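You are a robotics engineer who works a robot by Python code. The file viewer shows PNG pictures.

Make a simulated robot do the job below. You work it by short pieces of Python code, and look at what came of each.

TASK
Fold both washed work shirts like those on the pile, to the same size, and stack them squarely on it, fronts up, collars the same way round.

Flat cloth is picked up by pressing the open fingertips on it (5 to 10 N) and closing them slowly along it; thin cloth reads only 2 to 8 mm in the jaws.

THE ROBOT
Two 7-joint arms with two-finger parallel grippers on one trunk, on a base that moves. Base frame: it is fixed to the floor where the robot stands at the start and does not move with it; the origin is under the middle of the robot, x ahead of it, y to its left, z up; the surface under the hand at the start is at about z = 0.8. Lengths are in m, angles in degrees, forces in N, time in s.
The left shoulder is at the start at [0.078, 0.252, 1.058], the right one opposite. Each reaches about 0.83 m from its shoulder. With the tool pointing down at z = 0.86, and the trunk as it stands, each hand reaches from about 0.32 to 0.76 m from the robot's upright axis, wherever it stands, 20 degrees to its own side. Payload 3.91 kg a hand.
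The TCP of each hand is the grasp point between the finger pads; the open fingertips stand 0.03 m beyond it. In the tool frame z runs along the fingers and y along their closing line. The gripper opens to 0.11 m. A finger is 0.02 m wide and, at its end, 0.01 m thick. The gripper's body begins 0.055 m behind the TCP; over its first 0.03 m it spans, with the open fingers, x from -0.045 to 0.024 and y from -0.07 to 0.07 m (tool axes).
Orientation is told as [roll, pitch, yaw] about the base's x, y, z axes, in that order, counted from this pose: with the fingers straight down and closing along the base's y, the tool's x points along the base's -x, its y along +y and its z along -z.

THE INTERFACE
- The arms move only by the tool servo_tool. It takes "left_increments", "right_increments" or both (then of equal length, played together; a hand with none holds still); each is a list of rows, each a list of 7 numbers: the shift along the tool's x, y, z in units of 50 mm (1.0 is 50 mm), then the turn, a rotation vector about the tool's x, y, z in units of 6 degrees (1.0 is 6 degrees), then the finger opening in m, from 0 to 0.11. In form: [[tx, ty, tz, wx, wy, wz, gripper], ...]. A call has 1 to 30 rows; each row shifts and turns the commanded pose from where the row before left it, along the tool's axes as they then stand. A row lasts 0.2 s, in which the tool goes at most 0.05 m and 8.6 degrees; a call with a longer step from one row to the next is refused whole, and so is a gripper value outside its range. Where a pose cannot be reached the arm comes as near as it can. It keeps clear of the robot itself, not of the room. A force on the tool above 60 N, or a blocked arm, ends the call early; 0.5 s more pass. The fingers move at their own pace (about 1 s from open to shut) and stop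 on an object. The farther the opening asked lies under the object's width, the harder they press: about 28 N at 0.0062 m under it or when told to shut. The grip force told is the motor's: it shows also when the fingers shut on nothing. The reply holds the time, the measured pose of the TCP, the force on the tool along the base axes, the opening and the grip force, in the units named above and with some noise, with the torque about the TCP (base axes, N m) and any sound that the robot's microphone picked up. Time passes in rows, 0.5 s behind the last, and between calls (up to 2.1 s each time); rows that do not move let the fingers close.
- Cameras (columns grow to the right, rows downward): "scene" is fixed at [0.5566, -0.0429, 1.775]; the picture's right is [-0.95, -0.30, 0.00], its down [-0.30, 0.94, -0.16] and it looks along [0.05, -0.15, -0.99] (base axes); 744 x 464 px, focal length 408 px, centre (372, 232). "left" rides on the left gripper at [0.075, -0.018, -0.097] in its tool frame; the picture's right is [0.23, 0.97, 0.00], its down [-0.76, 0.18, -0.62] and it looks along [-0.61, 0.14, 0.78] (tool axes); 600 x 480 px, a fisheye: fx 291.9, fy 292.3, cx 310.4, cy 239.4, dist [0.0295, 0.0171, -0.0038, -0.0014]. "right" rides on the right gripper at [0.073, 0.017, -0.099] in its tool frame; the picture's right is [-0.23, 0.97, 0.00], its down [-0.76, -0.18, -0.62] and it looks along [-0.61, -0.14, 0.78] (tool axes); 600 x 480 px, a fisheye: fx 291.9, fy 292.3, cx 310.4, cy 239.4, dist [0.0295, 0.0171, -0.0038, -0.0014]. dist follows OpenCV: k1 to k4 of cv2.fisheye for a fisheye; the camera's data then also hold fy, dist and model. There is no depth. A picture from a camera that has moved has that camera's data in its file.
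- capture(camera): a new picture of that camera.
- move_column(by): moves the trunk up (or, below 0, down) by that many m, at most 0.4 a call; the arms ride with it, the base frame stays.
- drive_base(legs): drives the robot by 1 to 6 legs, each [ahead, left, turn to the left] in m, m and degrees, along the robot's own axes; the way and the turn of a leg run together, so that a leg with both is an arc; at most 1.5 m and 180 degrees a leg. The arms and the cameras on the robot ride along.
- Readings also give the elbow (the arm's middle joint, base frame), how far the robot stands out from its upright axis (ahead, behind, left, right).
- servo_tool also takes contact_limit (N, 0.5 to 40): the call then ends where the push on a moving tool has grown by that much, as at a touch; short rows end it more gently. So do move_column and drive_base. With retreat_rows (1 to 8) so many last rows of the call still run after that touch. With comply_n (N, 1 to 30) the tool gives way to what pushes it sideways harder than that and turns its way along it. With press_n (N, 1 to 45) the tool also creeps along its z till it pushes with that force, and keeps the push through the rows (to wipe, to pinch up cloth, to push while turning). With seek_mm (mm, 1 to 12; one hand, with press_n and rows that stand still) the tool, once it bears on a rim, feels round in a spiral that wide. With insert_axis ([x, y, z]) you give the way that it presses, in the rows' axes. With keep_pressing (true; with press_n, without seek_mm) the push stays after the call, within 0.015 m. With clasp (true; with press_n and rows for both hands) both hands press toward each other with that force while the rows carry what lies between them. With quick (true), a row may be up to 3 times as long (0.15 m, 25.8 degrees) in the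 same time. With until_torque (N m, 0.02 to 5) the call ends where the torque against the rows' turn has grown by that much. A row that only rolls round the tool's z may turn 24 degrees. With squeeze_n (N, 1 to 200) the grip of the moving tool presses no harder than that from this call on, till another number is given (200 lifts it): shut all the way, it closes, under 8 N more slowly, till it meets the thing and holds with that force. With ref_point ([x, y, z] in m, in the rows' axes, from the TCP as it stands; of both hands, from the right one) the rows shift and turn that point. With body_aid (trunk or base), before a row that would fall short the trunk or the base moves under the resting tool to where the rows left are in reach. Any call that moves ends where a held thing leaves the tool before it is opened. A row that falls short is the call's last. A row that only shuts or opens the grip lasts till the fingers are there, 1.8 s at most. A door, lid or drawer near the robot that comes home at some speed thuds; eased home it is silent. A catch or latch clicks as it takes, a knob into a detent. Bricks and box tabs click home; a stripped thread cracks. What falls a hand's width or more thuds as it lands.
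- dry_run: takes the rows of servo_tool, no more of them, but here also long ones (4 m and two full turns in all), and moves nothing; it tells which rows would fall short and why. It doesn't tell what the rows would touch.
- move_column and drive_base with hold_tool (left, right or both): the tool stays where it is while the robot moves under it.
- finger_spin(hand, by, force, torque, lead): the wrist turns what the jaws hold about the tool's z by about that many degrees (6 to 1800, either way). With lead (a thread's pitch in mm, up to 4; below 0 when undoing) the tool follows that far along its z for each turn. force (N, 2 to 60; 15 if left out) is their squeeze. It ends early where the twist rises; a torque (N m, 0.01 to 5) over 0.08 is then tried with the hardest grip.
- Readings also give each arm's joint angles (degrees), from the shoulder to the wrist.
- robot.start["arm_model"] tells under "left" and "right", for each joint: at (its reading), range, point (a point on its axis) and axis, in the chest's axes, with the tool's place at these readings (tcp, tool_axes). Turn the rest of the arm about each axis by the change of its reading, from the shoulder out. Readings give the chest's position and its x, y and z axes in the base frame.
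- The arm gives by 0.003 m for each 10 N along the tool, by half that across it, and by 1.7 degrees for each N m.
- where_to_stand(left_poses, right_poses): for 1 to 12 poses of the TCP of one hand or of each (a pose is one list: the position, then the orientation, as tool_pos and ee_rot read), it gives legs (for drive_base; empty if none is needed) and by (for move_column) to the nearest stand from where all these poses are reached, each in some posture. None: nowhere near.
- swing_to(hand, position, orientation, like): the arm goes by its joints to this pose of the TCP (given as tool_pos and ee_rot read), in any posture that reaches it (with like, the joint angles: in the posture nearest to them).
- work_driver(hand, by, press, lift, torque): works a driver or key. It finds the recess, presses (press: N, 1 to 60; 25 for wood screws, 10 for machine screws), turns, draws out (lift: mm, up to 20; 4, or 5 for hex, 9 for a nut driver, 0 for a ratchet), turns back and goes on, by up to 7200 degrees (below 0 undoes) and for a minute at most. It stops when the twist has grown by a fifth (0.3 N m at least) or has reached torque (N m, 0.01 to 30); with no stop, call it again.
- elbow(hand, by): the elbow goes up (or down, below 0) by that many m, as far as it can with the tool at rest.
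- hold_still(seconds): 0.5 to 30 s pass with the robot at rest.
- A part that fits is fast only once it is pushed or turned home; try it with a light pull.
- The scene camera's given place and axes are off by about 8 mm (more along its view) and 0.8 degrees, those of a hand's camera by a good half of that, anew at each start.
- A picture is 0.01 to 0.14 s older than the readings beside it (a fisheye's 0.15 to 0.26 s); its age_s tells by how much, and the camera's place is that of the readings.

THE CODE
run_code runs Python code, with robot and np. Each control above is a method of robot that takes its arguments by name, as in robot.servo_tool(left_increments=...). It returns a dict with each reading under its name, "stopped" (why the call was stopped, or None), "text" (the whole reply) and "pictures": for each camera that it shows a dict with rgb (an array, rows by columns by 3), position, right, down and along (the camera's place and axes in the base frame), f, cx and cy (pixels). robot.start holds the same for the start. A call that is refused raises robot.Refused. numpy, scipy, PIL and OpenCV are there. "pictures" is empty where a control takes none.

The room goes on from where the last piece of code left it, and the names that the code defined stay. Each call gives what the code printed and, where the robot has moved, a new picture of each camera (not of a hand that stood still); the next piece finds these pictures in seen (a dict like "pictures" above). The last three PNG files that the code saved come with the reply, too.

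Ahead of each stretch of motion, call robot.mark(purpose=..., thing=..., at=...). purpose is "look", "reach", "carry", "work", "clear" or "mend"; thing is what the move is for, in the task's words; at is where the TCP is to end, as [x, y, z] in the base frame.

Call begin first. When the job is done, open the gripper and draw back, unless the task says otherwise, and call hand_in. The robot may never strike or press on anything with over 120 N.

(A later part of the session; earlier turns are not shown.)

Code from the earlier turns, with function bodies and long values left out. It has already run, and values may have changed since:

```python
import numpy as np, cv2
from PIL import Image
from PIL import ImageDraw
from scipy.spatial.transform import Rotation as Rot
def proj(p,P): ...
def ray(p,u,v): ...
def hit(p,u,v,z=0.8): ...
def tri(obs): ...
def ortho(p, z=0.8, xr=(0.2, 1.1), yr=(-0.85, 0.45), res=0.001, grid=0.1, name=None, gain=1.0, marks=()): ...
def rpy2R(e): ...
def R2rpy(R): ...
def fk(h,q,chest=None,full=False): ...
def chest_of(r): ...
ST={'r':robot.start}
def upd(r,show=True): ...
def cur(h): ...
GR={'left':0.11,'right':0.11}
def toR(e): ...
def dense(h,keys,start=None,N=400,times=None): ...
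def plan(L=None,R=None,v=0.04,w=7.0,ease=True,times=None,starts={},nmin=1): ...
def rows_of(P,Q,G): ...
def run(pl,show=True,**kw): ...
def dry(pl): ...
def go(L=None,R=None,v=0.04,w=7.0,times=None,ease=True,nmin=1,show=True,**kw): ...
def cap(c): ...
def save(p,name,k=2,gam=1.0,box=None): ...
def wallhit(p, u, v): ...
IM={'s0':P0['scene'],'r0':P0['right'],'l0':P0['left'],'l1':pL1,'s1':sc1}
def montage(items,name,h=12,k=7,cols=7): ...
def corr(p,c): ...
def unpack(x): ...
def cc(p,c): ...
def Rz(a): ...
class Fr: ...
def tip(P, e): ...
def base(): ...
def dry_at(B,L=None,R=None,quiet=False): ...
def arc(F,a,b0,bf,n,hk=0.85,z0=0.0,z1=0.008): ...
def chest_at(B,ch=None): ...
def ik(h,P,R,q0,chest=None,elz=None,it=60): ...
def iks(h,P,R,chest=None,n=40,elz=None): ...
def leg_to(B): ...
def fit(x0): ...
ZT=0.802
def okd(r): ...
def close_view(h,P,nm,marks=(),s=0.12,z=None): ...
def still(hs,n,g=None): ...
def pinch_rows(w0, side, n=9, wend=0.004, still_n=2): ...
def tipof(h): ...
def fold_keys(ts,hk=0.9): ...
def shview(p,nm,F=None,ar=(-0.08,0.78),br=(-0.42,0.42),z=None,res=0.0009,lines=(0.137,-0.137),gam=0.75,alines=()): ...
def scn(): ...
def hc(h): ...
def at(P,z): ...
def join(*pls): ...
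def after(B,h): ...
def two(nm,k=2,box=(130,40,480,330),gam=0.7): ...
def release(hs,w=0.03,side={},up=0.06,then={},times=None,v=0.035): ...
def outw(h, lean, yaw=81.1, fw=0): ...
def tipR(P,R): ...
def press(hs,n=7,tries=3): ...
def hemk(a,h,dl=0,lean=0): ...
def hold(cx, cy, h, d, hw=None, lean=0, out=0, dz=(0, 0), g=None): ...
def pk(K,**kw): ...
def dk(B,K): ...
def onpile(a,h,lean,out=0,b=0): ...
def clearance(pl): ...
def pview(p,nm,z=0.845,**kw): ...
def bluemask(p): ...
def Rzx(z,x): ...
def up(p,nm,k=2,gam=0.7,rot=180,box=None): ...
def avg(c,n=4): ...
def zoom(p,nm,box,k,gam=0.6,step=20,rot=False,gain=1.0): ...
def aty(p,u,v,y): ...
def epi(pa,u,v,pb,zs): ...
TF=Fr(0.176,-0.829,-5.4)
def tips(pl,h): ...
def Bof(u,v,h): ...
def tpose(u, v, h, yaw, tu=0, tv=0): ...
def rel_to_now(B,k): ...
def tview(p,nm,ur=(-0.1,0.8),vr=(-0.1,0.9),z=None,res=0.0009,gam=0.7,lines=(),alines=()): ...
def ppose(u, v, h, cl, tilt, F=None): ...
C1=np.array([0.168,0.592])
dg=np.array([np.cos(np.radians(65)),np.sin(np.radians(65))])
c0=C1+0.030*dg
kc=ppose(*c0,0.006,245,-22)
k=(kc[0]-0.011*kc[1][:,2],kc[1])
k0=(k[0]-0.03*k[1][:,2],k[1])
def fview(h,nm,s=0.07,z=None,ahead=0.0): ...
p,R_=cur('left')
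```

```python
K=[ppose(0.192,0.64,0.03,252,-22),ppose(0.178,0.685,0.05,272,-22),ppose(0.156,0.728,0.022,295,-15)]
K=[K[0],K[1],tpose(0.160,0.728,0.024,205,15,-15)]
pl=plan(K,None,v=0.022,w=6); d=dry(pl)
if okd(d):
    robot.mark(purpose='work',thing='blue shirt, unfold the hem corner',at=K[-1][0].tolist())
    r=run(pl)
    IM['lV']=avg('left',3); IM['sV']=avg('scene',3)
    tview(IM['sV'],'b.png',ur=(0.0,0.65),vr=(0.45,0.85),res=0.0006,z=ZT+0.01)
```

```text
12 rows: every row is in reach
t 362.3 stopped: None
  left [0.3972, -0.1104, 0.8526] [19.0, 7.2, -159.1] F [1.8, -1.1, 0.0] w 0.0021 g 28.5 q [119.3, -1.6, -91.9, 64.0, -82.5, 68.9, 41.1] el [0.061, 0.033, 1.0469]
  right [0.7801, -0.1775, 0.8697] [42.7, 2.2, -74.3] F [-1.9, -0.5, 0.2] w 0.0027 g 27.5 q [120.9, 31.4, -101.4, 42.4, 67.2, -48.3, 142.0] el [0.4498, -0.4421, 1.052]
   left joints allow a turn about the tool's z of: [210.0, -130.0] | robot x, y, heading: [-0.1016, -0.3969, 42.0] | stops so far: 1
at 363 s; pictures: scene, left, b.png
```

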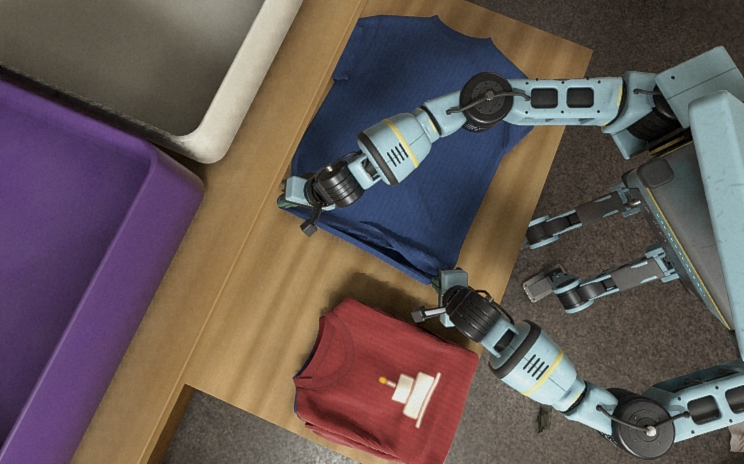

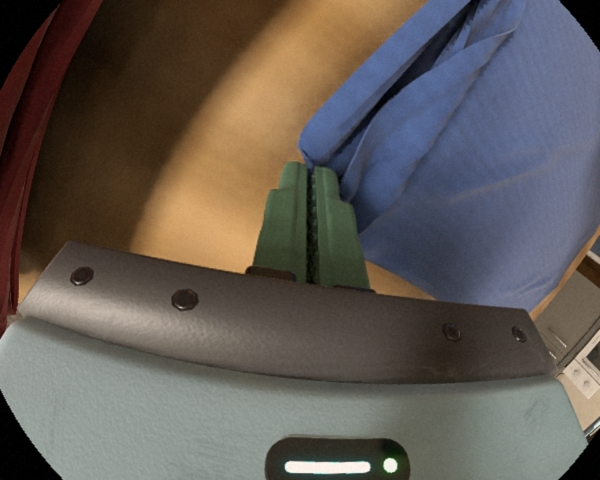

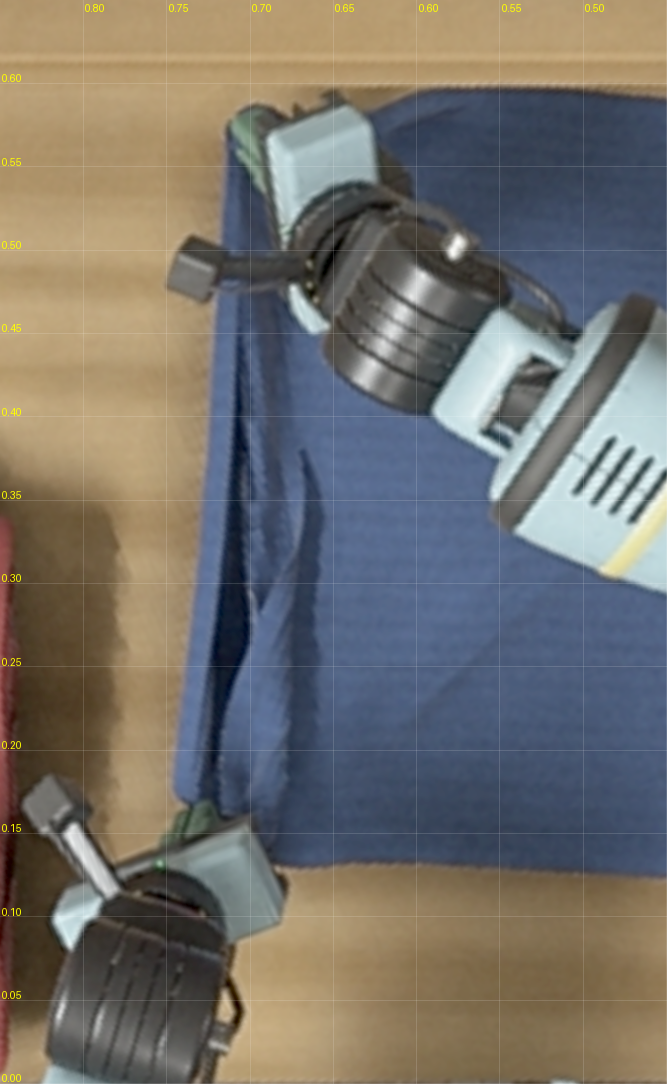

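```python
k1=tpose(0.153,0.736,0.006,205,15,-15); k2=tpose(0.150,0.740,0.006,205,15,-15); k3=tpose(0.128,0.768,0.008,205,15,-15); k4=tpose(0.125,0.745,0.085,185,15,-15)
robot.mark(purpose='clear',thing='blue shirt, near hem corner',at=k4[0].tolist())
a=plan([k1],None,v=0.012,ease=False,nmin=2)
b_=plan([k2+(0.016,)],None,v=1,ease=False,nmin=2,starts={'left':k1})
GR['left']=0.016; c=plan([k3+(0.016,)],None,v=0.012,ease=False,starts={'left':k2}); e_=plan([k4+(0.036,)],None,v=0.03,starts={'left':k3}); GR['left']=0
pl=join(join(join(a,b_),c),e_); d=dry(pl)
if okd(d):
    r=run(pl)
    IM['lW']=avg('left',3); IM['sW']=avg('scene',3)
    tview(IM['lW'],'a.png',ur=(0.05,0.35),vr=(0.52,0.85),res=0.00035,z=ZT+0.008); tview(IM['sW'],'b.png',ur=(0.0,0.65),vr=(0.45,0.85),res=0.0006,z=ZT+0.008)
```

```text
12 rows: every row is in reach
t 365.6 stopped: None
  left [0.3635, -0.0916, 0.9154] [16.4, 13.2, -178.6] F [0.5, -0.4, 0.0] w 0.0371 g 0.1 q [123.8, 6.2, -87.4, 74.5, -80.2, 74.1, 24.6] el [0.032, 0.0691, 1.0759]
  right [0.7803, -0.1775, 0.8695] [42.8, 2.2, -74.3] F [-1.0, -0.6, 0.2] w 0.0027 g 27.7 q [120.9, 31.4, -101.4, 42.3, 67.1, -48.2, 142.0] el [0.4491, -0.4419, 1.0521]
   left joints allow a turn about the tool's z of: [190.0, -150.0] | robot x, y, heading: [-0.1016, -0.3969, 42.0] | stops so far: 1
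at 366 s; pictures: scene, left, a.png, b.png
```

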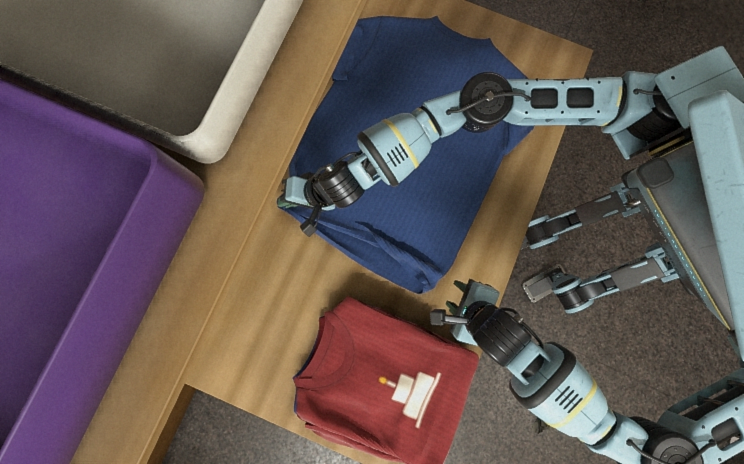

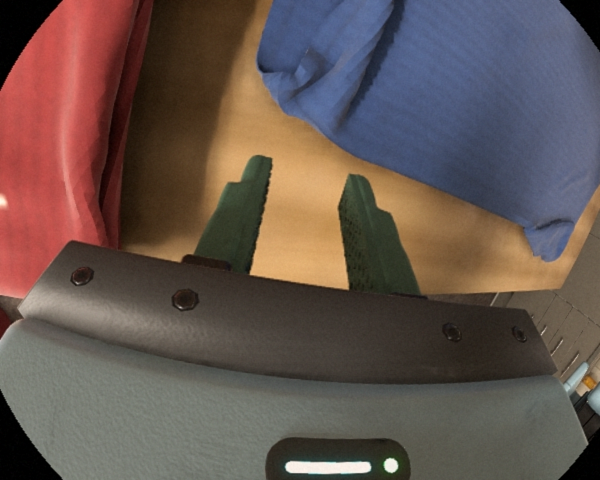

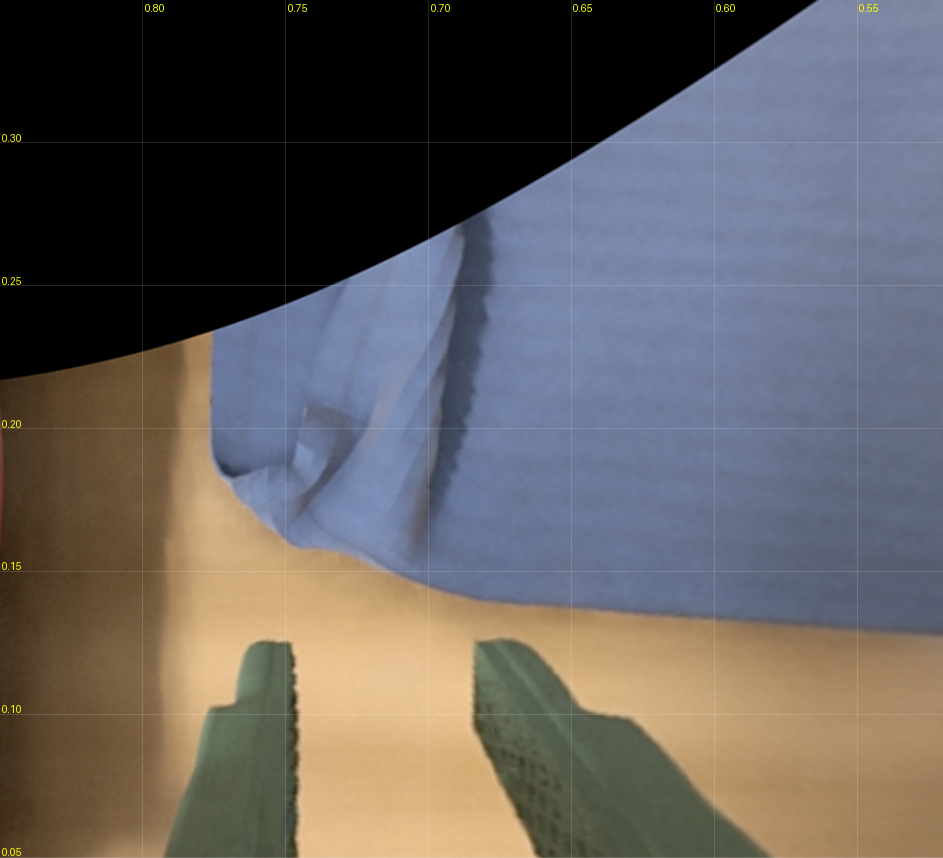

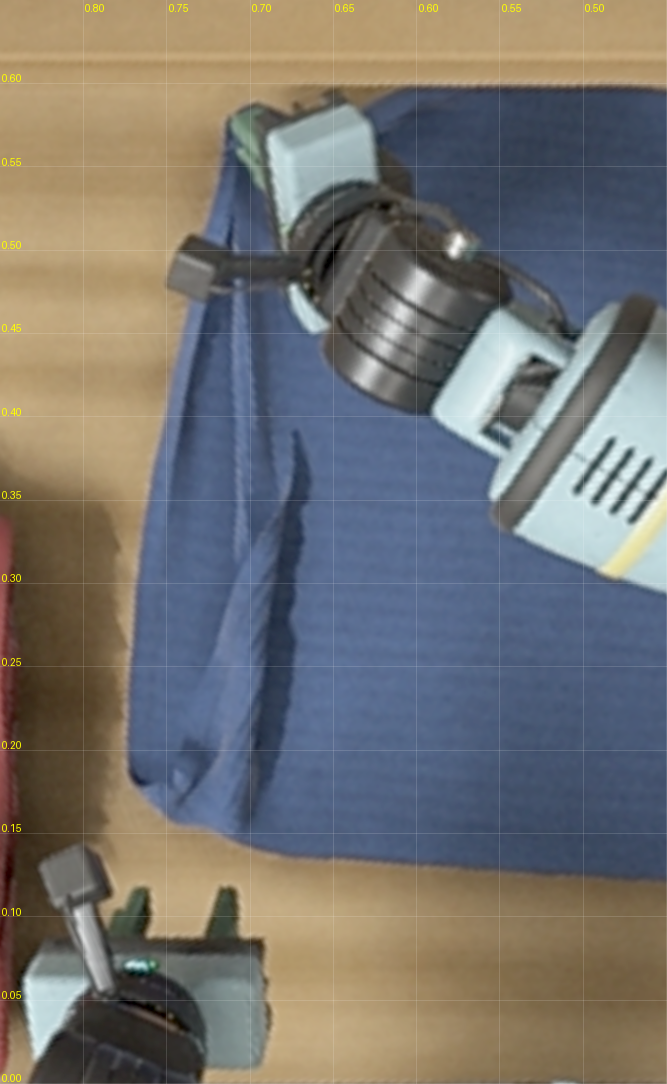

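```python
B4=Bof(-0.25,0.48,40)
robot.mark(purpose='reach',thing='blue shirt, near hem corner',at=cur('left')[0].tolist())
r=upd(robot.drive_base(legs=[leg_to(B4)],hold_tool='both'))
for h in ('left','right'): print(h,TF.inv(tipof(h)).round(3))
print(TF.inv(base()[:2]),base()[2]-TF.th)
IM['lX']=avg('left',6); IM['sX']=avg('scene',6)
zoom(IM['lX'],'a.png',(230,0,430,180),5.5,gam=0.8,gain=1.4,step=10)
zoom(IM['sX'],'b.png',(340,210,470,310),9,gam=0.8,gain=1.5,step=10)
```

```text
t 368.6 stopped: None
  left [0.3644, -0.0893, 0.9151] [16.1, 13.1, -178.5] F [0.2, -0.5, 0.0] w 0.0371 g 0.1 q [125.7, 21.1, -89.0, 106.9, -86.4, 70.5, 50.5] el [0.104, 0.1809, 1.0849]
  right [0.7812, -0.1756, 0.8694] [42.9, 2.1, -74.1] F [-0.9, -0.5, 0.1] w 0.0027 g 27.9 q [124.1, 39.0, -103.7, 72.8, 55.6, -55.0, 159.7] el [0.518, -0.485, 1.0668]
   robot x, y, heading: [-0.0245, -0.3286, 35.0] | stops so far: 1
left [0.125 0.747 0.885]
right [0.56  0.716 0.847]
[-0.24670197  0.47931049  0.        ] 40.4
at 369 s; pictures: scene, a.png, b.png
```

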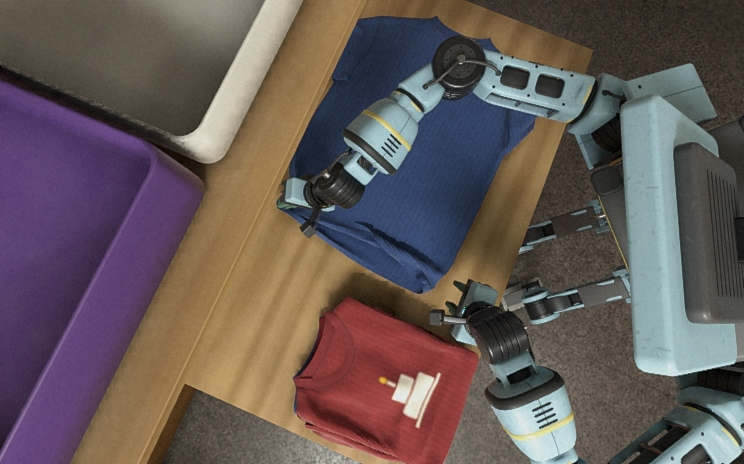

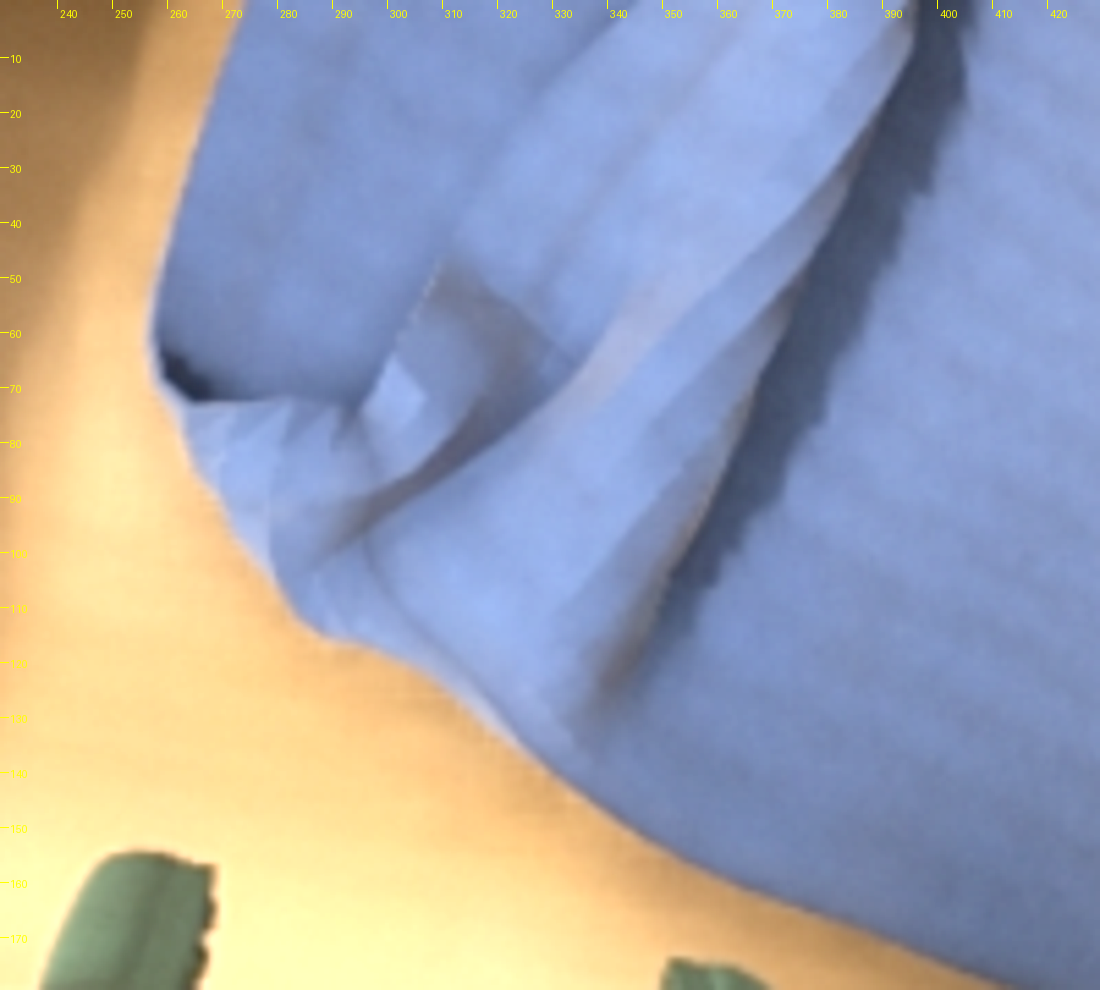

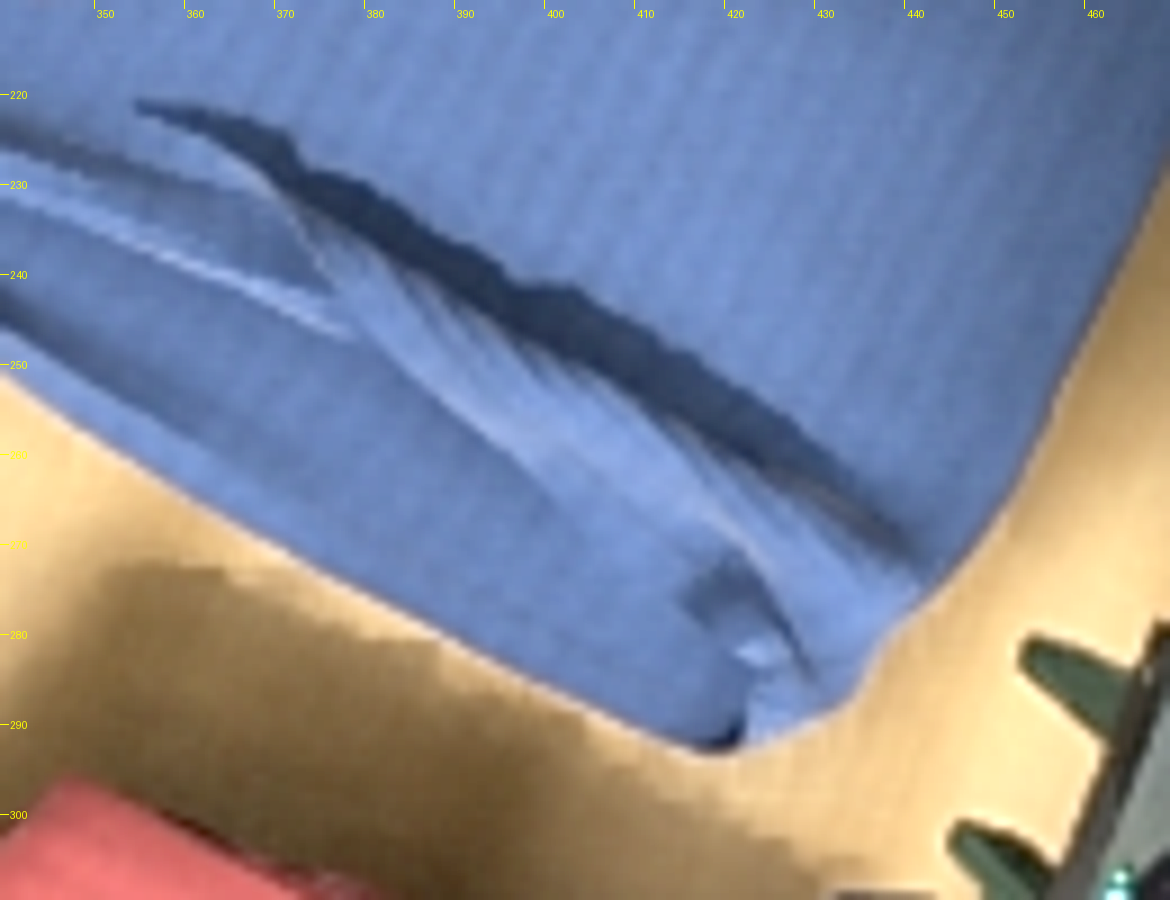

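```python
X,e=tri([(IM['lX'],295,75),(IM['sX'],424,283.5)]); print(TF.inv(X).round(4),e,TF.inv(hit(IM['lX'],295,75,ZT+0.012)).round(4),TF.inv(hit(IM['lX'],297,92,ZT+0.012)).round(4))
kL=tpose(0.176,0.741,0.022,160,0,0); kL0=tpose(0.168,0.743,0.06,168,5,-5)
kR=tpose(0.573,0.748,0.02,-55,33,15); kR0=tpose(0.566,0.733,0.036,-63,37,18)
pl=plan([kL0+(0.0,),kL+(0.0,)],[kR0,kR],v=0.015,w=4,times=[1,2]); d=dry(pl)
```

```text
[0.184  0.7493 0.8198] [array([3.2, 3.6]), array([-1.2,  0.7])] [0.1865 0.7506 0.814 ] [0.1755 0.7461 0.814 ]
10 rows: every row is in reach
at 369 s; pictures: scene
```

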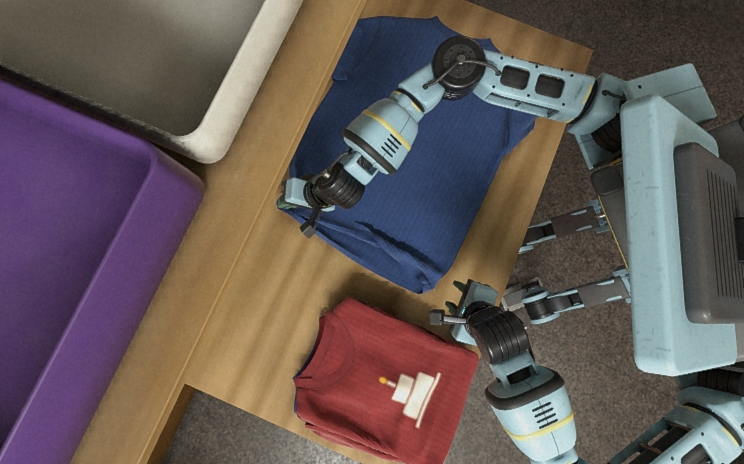

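```python
kL=tpose(0.179,0.743,0.02,160,0,0); kL0=tpose(0.170,0.745,0.058,168,5,-5)
kR=tpose(0.564,0.748,0.022,-55,33,15); kR0=tpose(0.562,0.733,0.036,-63,37,18)
pl=plan([kL0+(0.0,),kL+(0.0,)],[kR0,kR],v=0.015,w=4,times=[1,2])
robot.mark(purpose='reach',thing='blue shirt, near hem corner',at=kL[0].tolist())
r=run(pl); GR['left']=0.0
IM['lY']=fview('left','a.png',z=ZT+0.012)
```

```text
t 371.2 stopped: None
  left [0.4235, -0.1066, 0.8518] [-0.2, 0.1, 154.5] F [0.0, -0.3, -0.1] w 0.0 g 21.2 q [124.6, -0.3, -97.1, 79.9, -86.5, 83.4, 19.3] el [0.185, 0.0871, 1.075]
  right [0.7915, -0.1422, 0.8489] [34.4, -7.1, -62.6] F [-1.0, -0.8, 0.3] w 0.0027 g 27.6 q [121.7, 28.3, -102.2, 54.1, 68.9, -56.1, 131.6] el [0.5111, -0.4232, 1.0551]
   left joints allow a turn about the tool's z of: [190.0, -150.0] | right joints allow a turn about the tool's z of: [40.0, -300.0] | robot x, y, heading: [-0.0245, -0.3285, 35.0] | stops so far: 1
left lands at [0.1785 0.7426 0.814 ]
at 371 s; pictures: scene, right, left, a.png
```

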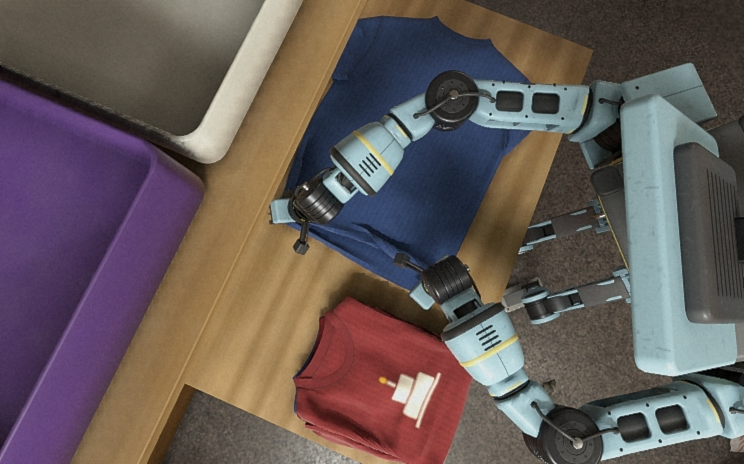

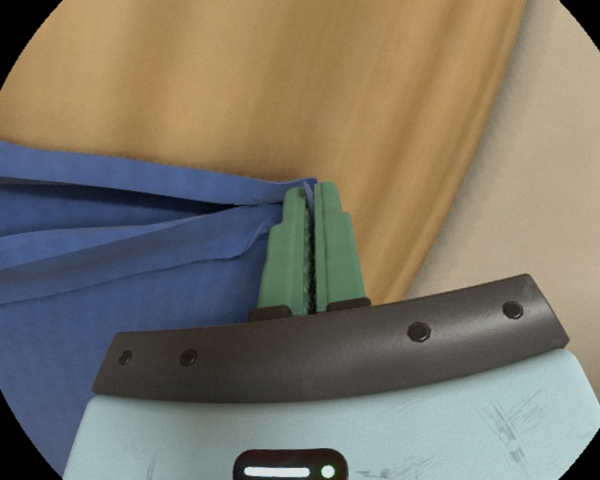

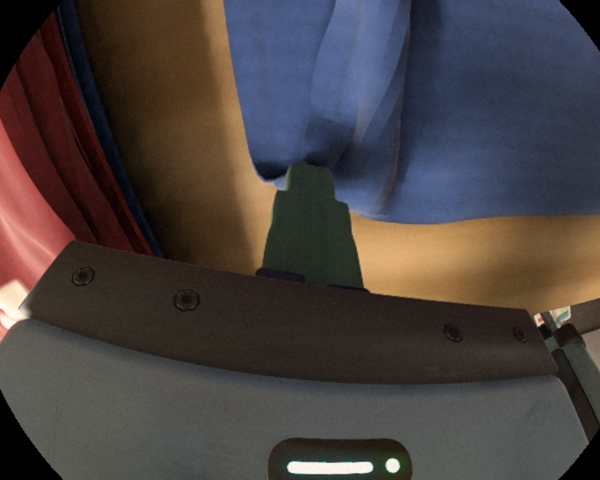

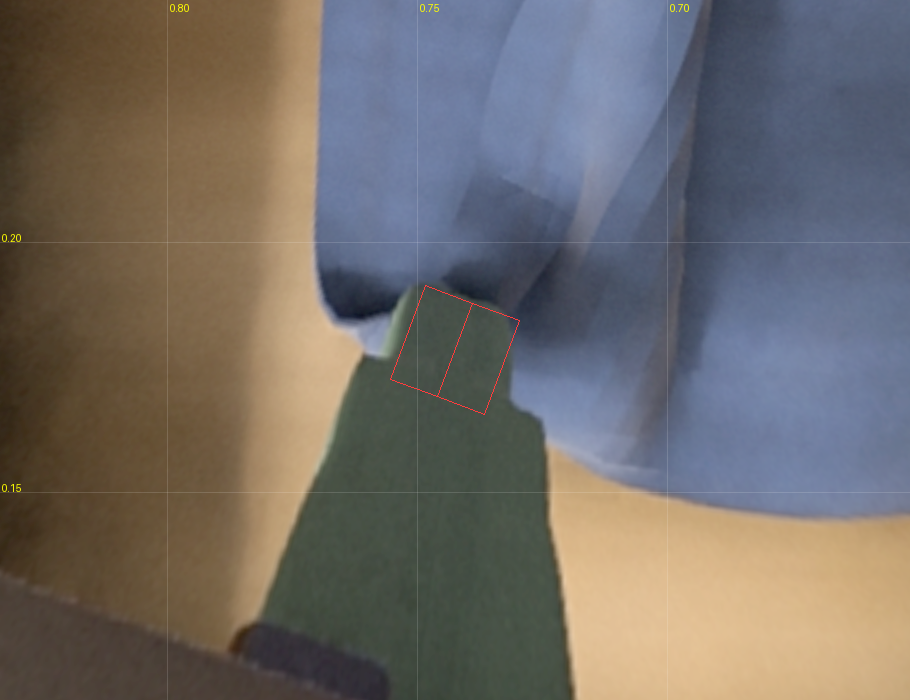

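```python
robot.mark(purpose='work',thing='blue shirt, smooth the hem corner',at=TF(0.122,0.768,0.835).tolist())
press(['left'],3)
p,R_=cur('left'); dv=TF.R@np.array([-0.056,0.024,0]); dl=R_.T@dv/0.05/6
r=upd(robot.servo_tool(left_increments=[[float(dl[0]),float(dl[1]),0,0,0,0,0.0]]*6,press_n=3))
print(TF.inv(tipof('left')))
IM['sZ']=avg('scene',3); tview(IM['sZ'],'b.png',ur=(0.0,0.65),vr=(0.0,0.85),res=0.0007,z=ZT+0.008)
```

```text
t 375.0 stopped: None
  left [0.4239, -0.1066, 0.838] [-0.2, 0.2, 154.5] F [0.2, -0.4, 0.2] w 0.0 g 21.6 q [123.3, -0.5, -97.9, 79.5, -87.6, 82.3, 19.3] el [0.186, 0.086, 1.0669]
  right [0.7915, -0.1424, 0.849] [34.4, -7.1, -62.6] F [-0.9, -0.6, 0.3] w 0.0027 g 27.9 q [121.7, 28.4, -102.2, 54.2, 68.8, -56.0, 131.7] el [0.511, -0.423, 1.056]
   left joints allow a turn about the tool's z of: [190.0, -150.0] | robot x, y, heading: [-0.0244, -0.3285, 35.0] | stops so far: 1
t 376.6 stopped: None
  left [0.3701, -0.0767, 0.8302] [-0.1, 0.1, 154.5] F [0.2, -0.5, -0.1] w 0.0 g 21.2 q [123.5, 9.8, -99.1, 94.9, -89.5, 81.0, 24.4] el [0.1508, 0.1359, 1.0671]
  right [0.7914, -0.1423, 0.8491] [34.4, -7.1, -62.6] F [-1.0, -0.8, 0.4] w 0.0027 g 28.0 q [121.7, 28.4, -102.2, 54.2, 68.8, -56.0, 131.7] el [0.511, -0.423, 1.056]
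   left joints allow a turn about the tool's z of: [190.0, -150.0] | robot x, y, heading: [-0.0245, -0.3285, 35.0] | stops so far: 1
[0.12250806 0.76725887 0.80018264]
at 377 s; pictures: scene, left, b.png
```

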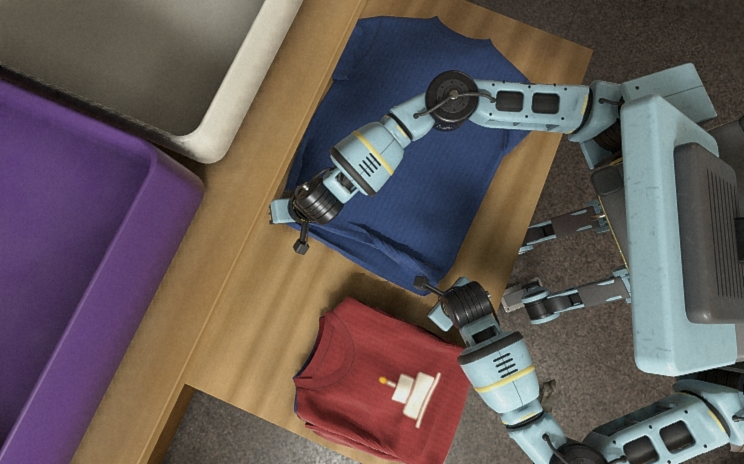

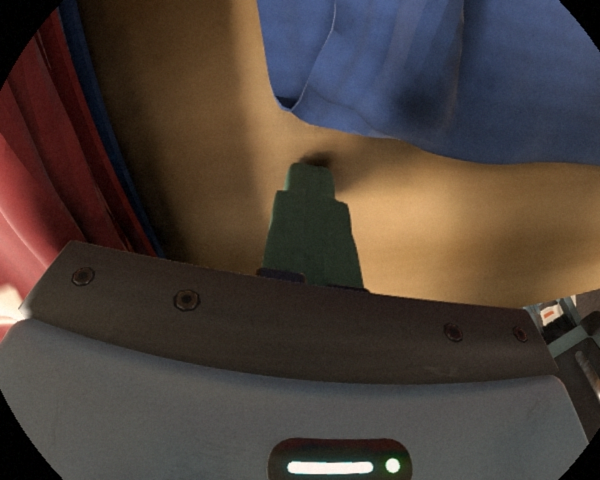

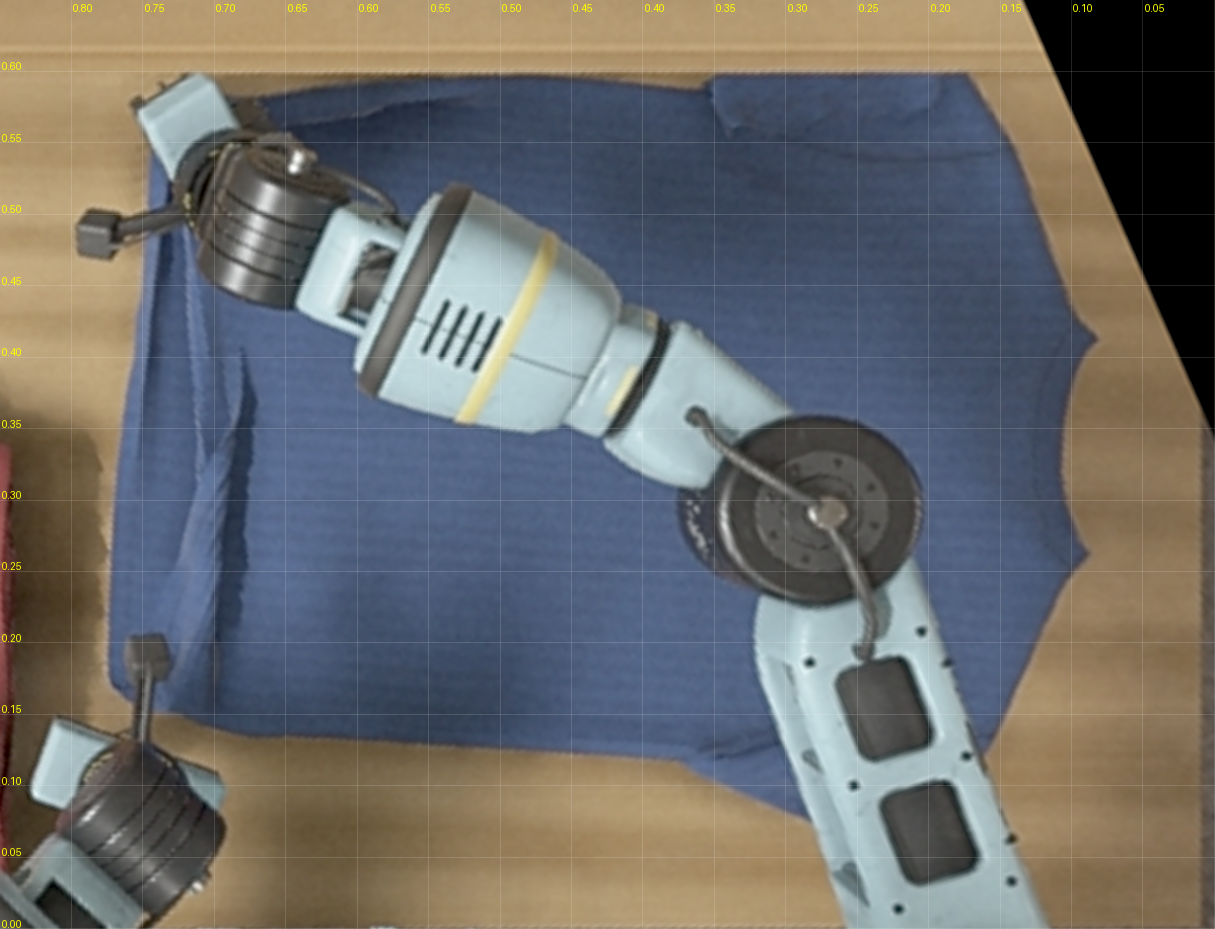

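```python
IM['lZ']=avg('left',4); tview(IM['lZ'],'a.png',ur=(0.09,0.25),vr=(0.62,0.82),res=0.0002,z=ZT+0.005)
```

```text
at 377 s; pictures: a.png
```

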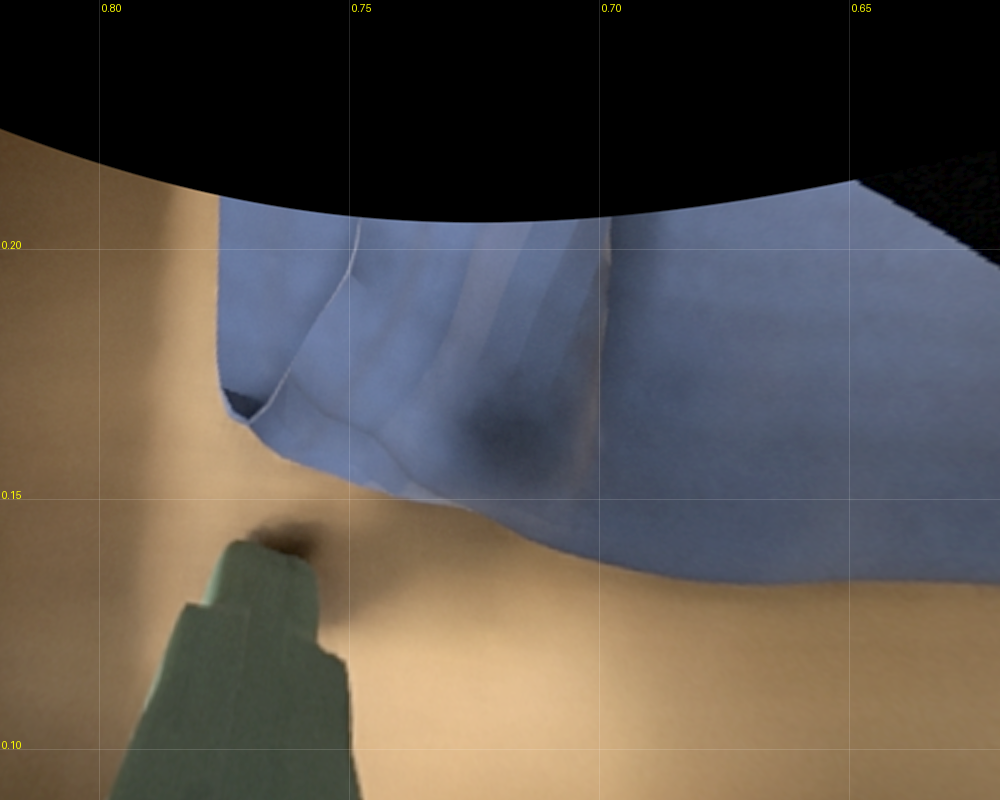

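```python
k0=tpose(0.15,0.755,0.04,165,4,-4); k1=tpose(0.245,0.719,0.04,175,10,-8); k2=tpose(0.258,0.716,0.006,175,10,-8)
pl=plan([k0,k1,k2],None,v=0.03,w=6); d=dry(pl)
if okd(d):
    robot.mark(purpose='reach',thing='blue shirt, pleat at the hem',at=k2[0].tolist())
    run(pl)
    robot.mark(purpose='work',thing='blue shirt, smooth the hem',at=(k2[0]+TF.R@np.array([-0.005,0.047,-0.005])).tolist())
    press(['left'],4)
    p,R_=cur('left'); dv=TF.R@np.array([-0.005,0.047,0]); dl=R_.T@dv/0.05/6
    r=upd(robot.servo_tool(left_increments=[[*dl.tolist(),0,0,0,0.0]]*6,press_n=4))
    print(TF.inv(tipof('left')))
    IM['sZ']=avg('scene',3); tview(IM['sZ'],'b.png',ur=(0.0,0.65),vr=(0.45,0.85),res=0.0006,z=ZT+0.008)
```

```text
8 rows: every row is in reach
t 378.5 stopped: None
  left [0.4956, -0.1363, 0.8369] [7.2, 10.6, 170.3] F [0.1, -0.2, 0.1] w 0.0 g 21.1 q [119.1, -7.0, -93.5, 64.5, -89.6, 73.2, 25.9] el [0.202, 0.0521, 1.0452]
  right [0.7914, -0.1422, 0.8491] [34.4, -7.1, -62.6] F [-1.1, -0.7, 0.2] w 0.0027 g 28.4 q [121.7, 28.4, -102.2, 54.2, 68.8, -56.0, 131.7] el [0.511, -0.423, 1.056]
   left joints allow a turn about the tool's z of: [190.0, -140.0] | robot x, y, heading: [-0.0245, -0.3285, 35.0] | stops so far: 1
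t 381.0 stopped: None
  left [0.4969, -0.1377, 0.8308] [7.1, 10.7, 170.3] F [-0.1, 0.0, 4.3] w 0.0 g 21.3 q [118.5, -7.4, -93.8, 63.9, -90.1, 72.7, 25.7] el [0.203, 0.049, 1.0412]
  right [0.7913, -0.1424, 0.8491] [34.4, -7.1, -62.6] F [-0.9, -0.6, 0.3] w 0.0027 g 27.7 q [121.7, 28.4, -102.2, 54.2, 68.8, -56.0, 131.7] el [0.511, -0.423, 1.056]
   left joints allow a turn about the tool's z of: [190.0, -140.0] | robot x, y, heading: [-0.0244, -0.3285, 35.0] | stops so far: 1
t 382.7 stopped: None
  left [0.4971, -0.0928, 0.8301] [7.5, 10.9, 170.3] F [0.6, -3.2, 7.1] w 0.0 g 21.4 q [118.2, -2.7, -93.2, 64.1, -89.2, 72.7, 20.9] el [0.191, 0.0739, 1.0399]
  right [0.7912, -0.1427, 0.8493] [34.5, -7.0, -62.6] F [-1.0, -0.3, 0.2] w 0.0027 g 27.6 q [121.7, 28.4, -102.2, 54.2, 68.8, -56.0, 131.7] el [0.5111, -0.423, 1.0551]
   left joints allow a turn about the tool's z of: [190.0, -150.0] | robot x, y, heading: [-0.0244, -0.3285, 35.0] | stops so far: 1
[0.25570731 0.75882443 0.79900231]
at 383 s; pictures: scene, left, b.png
```

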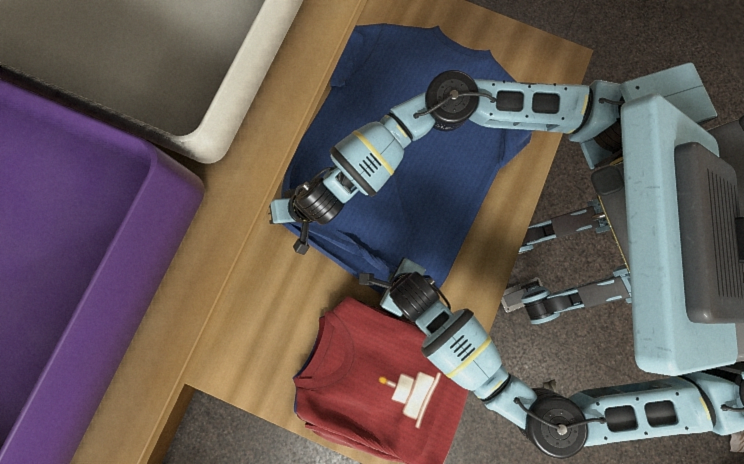

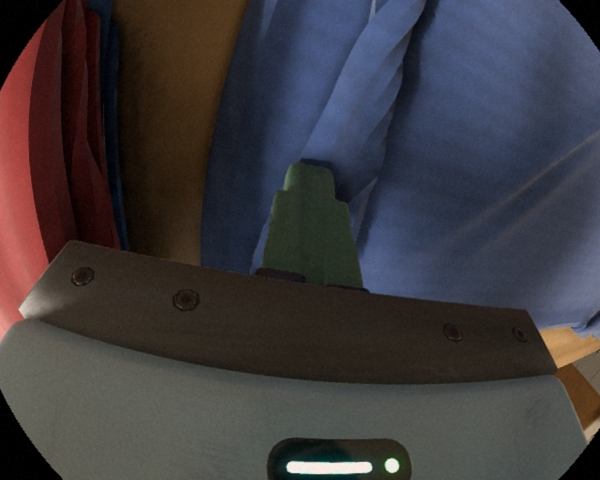

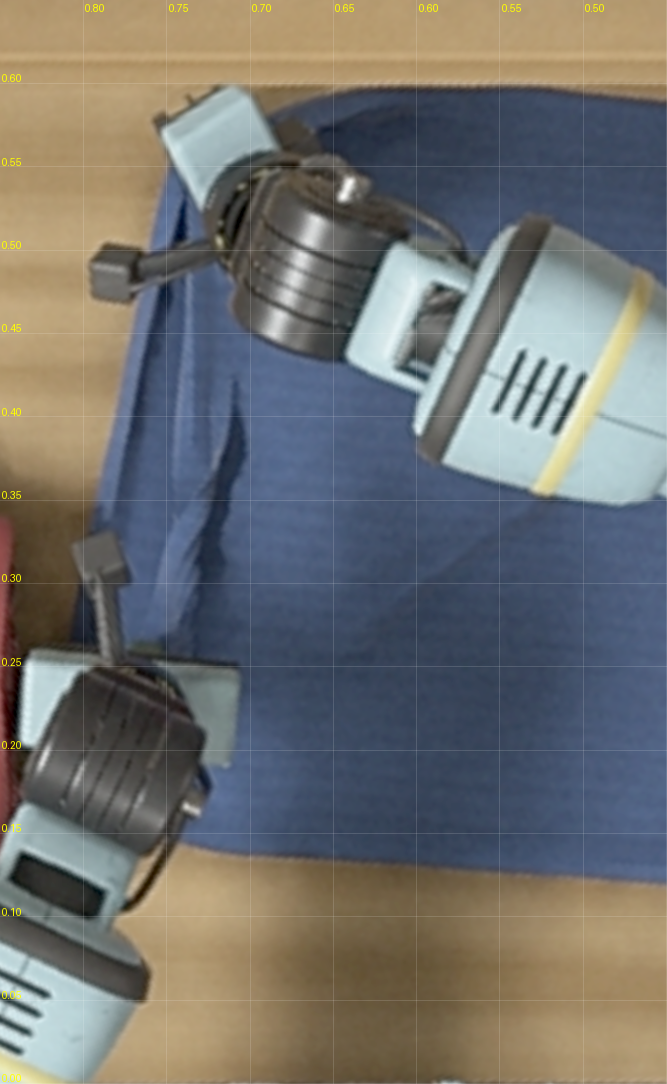

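```python
IM['l8']=avg('left',4); tview(IM['l8'],'a.png',ur=(0.18,0.40),vr=(0.62,0.86),res=0.00025,z=ZT+0.008)
IM['r8']=avg('right',4); tview(IM['r8'],'c.png',ur=(0.38,0.64),vr=(0.6,0.86),res=0.00028,z=ZT+0.012)
tview(IM['sZ'],'b.png',ur=(0.0,0.65),vr=(0.0,0.85),res=0.0007,z=ZT+0.006)
```

```text
at 383 s; pictures: a.png, c.png, b.png
```

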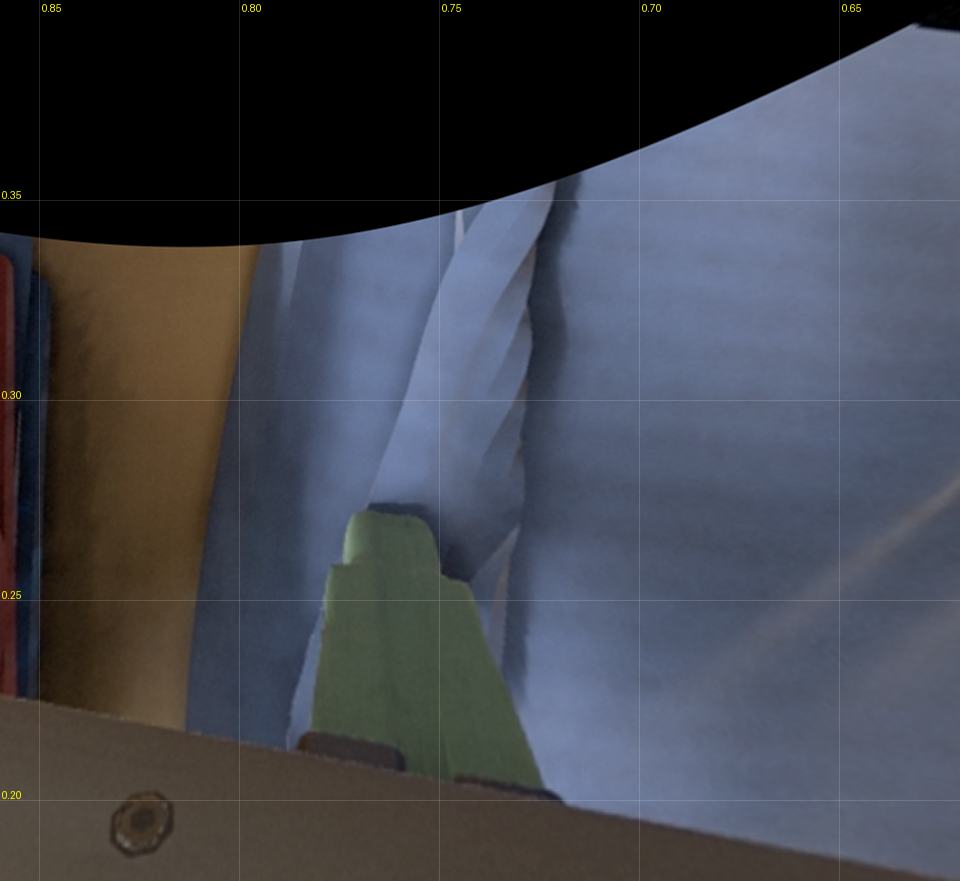

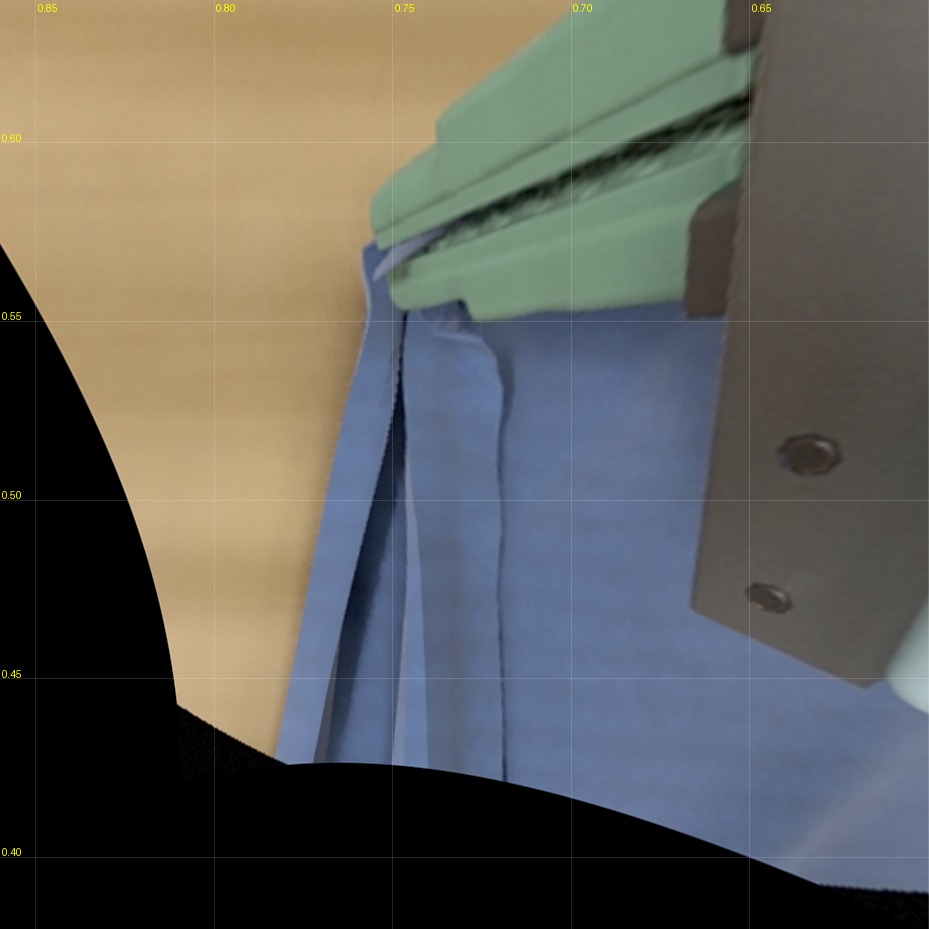

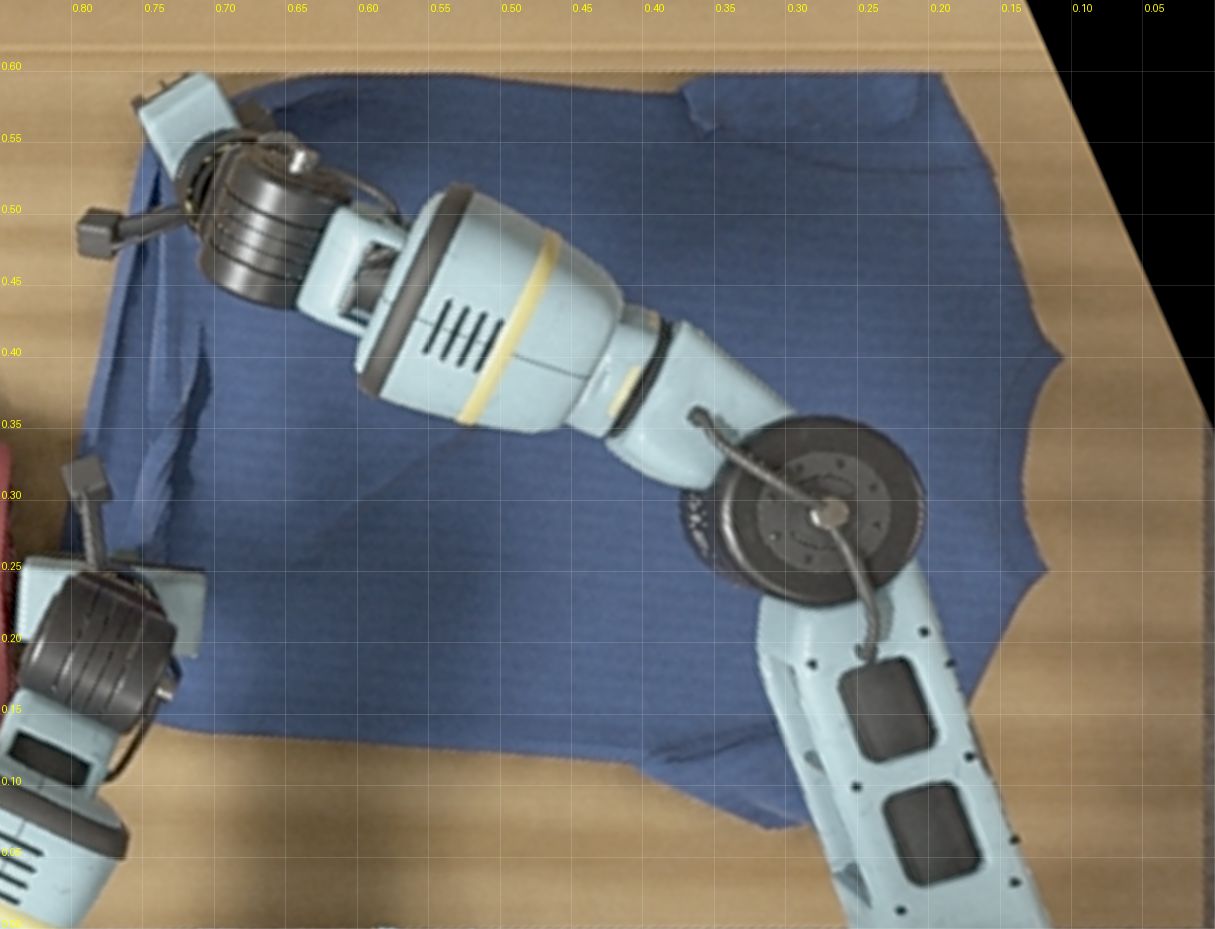

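```python
def rolled(k,deg):
    # tip the tool about its own x, about the fingertips' middle
    t=k[0]+0.03*k[1][:,2]; Rr=k[1]@Rot.from_euler('x',deg,degrees=True).as_matrix(); return (t-0.03*Rr[:,2],Rr)
kc=rolled(ppose(0.30,0.732,0.004,264,-16),3); print('y',TF.R.T@kc[1][:,1])
p,R_=cur('left')
pl=plan([(p+[0,0,0.012],R_,0.0),(kc[0]+[-0.012,0.006,0.024],kc[1],0.03),(kc[0]-0.004*kc[1][:,2],kc[1],0.03)],None,v=0.016,w=6); d=dry(pl)
if okd(d):
    robot.mark(purpose='reach',thing='blue shirt, pleat at the hem',at=kc[0].tolist())
    run(pl); IM['l9']=fview('left','a.png',z=ZT+0.003)
```

```text
y [-0.09003849 -0.99466684 -0.05030855]
7 rows: every row is in reach
t 384.9 stopped: None
  left [0.5431, -0.129, 0.837] [-3.1, 15.4, 168.8] F [0.1, -0.4, 0.1] w 0.03 g 0.1 q [120.4, -15.0, -96.8, 52.3, -96.4, 70.9, 23.4] el [0.2169, 0.0078, 1.0511]
  right [0.7915, -0.1422, 0.849] [34.5, -7.1, -62.6] F [-0.7, -0.4, 0.3] w 0.0027 g 28.0 q [121.7, 28.4, -102.2, 54.2, 68.8, -56.0, 131.7] el [0.5109, -0.4229, 1.056]
   left joints allow a turn about the tool's z of: [50.0, -150.0] | robot x, y, heading: [-0.0244, -0.3285, 35.0] | stops so far: 1
left lands at [0.3078 0.7323 0.8077]
at 385 s; pictures: scene, left, a.png
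```

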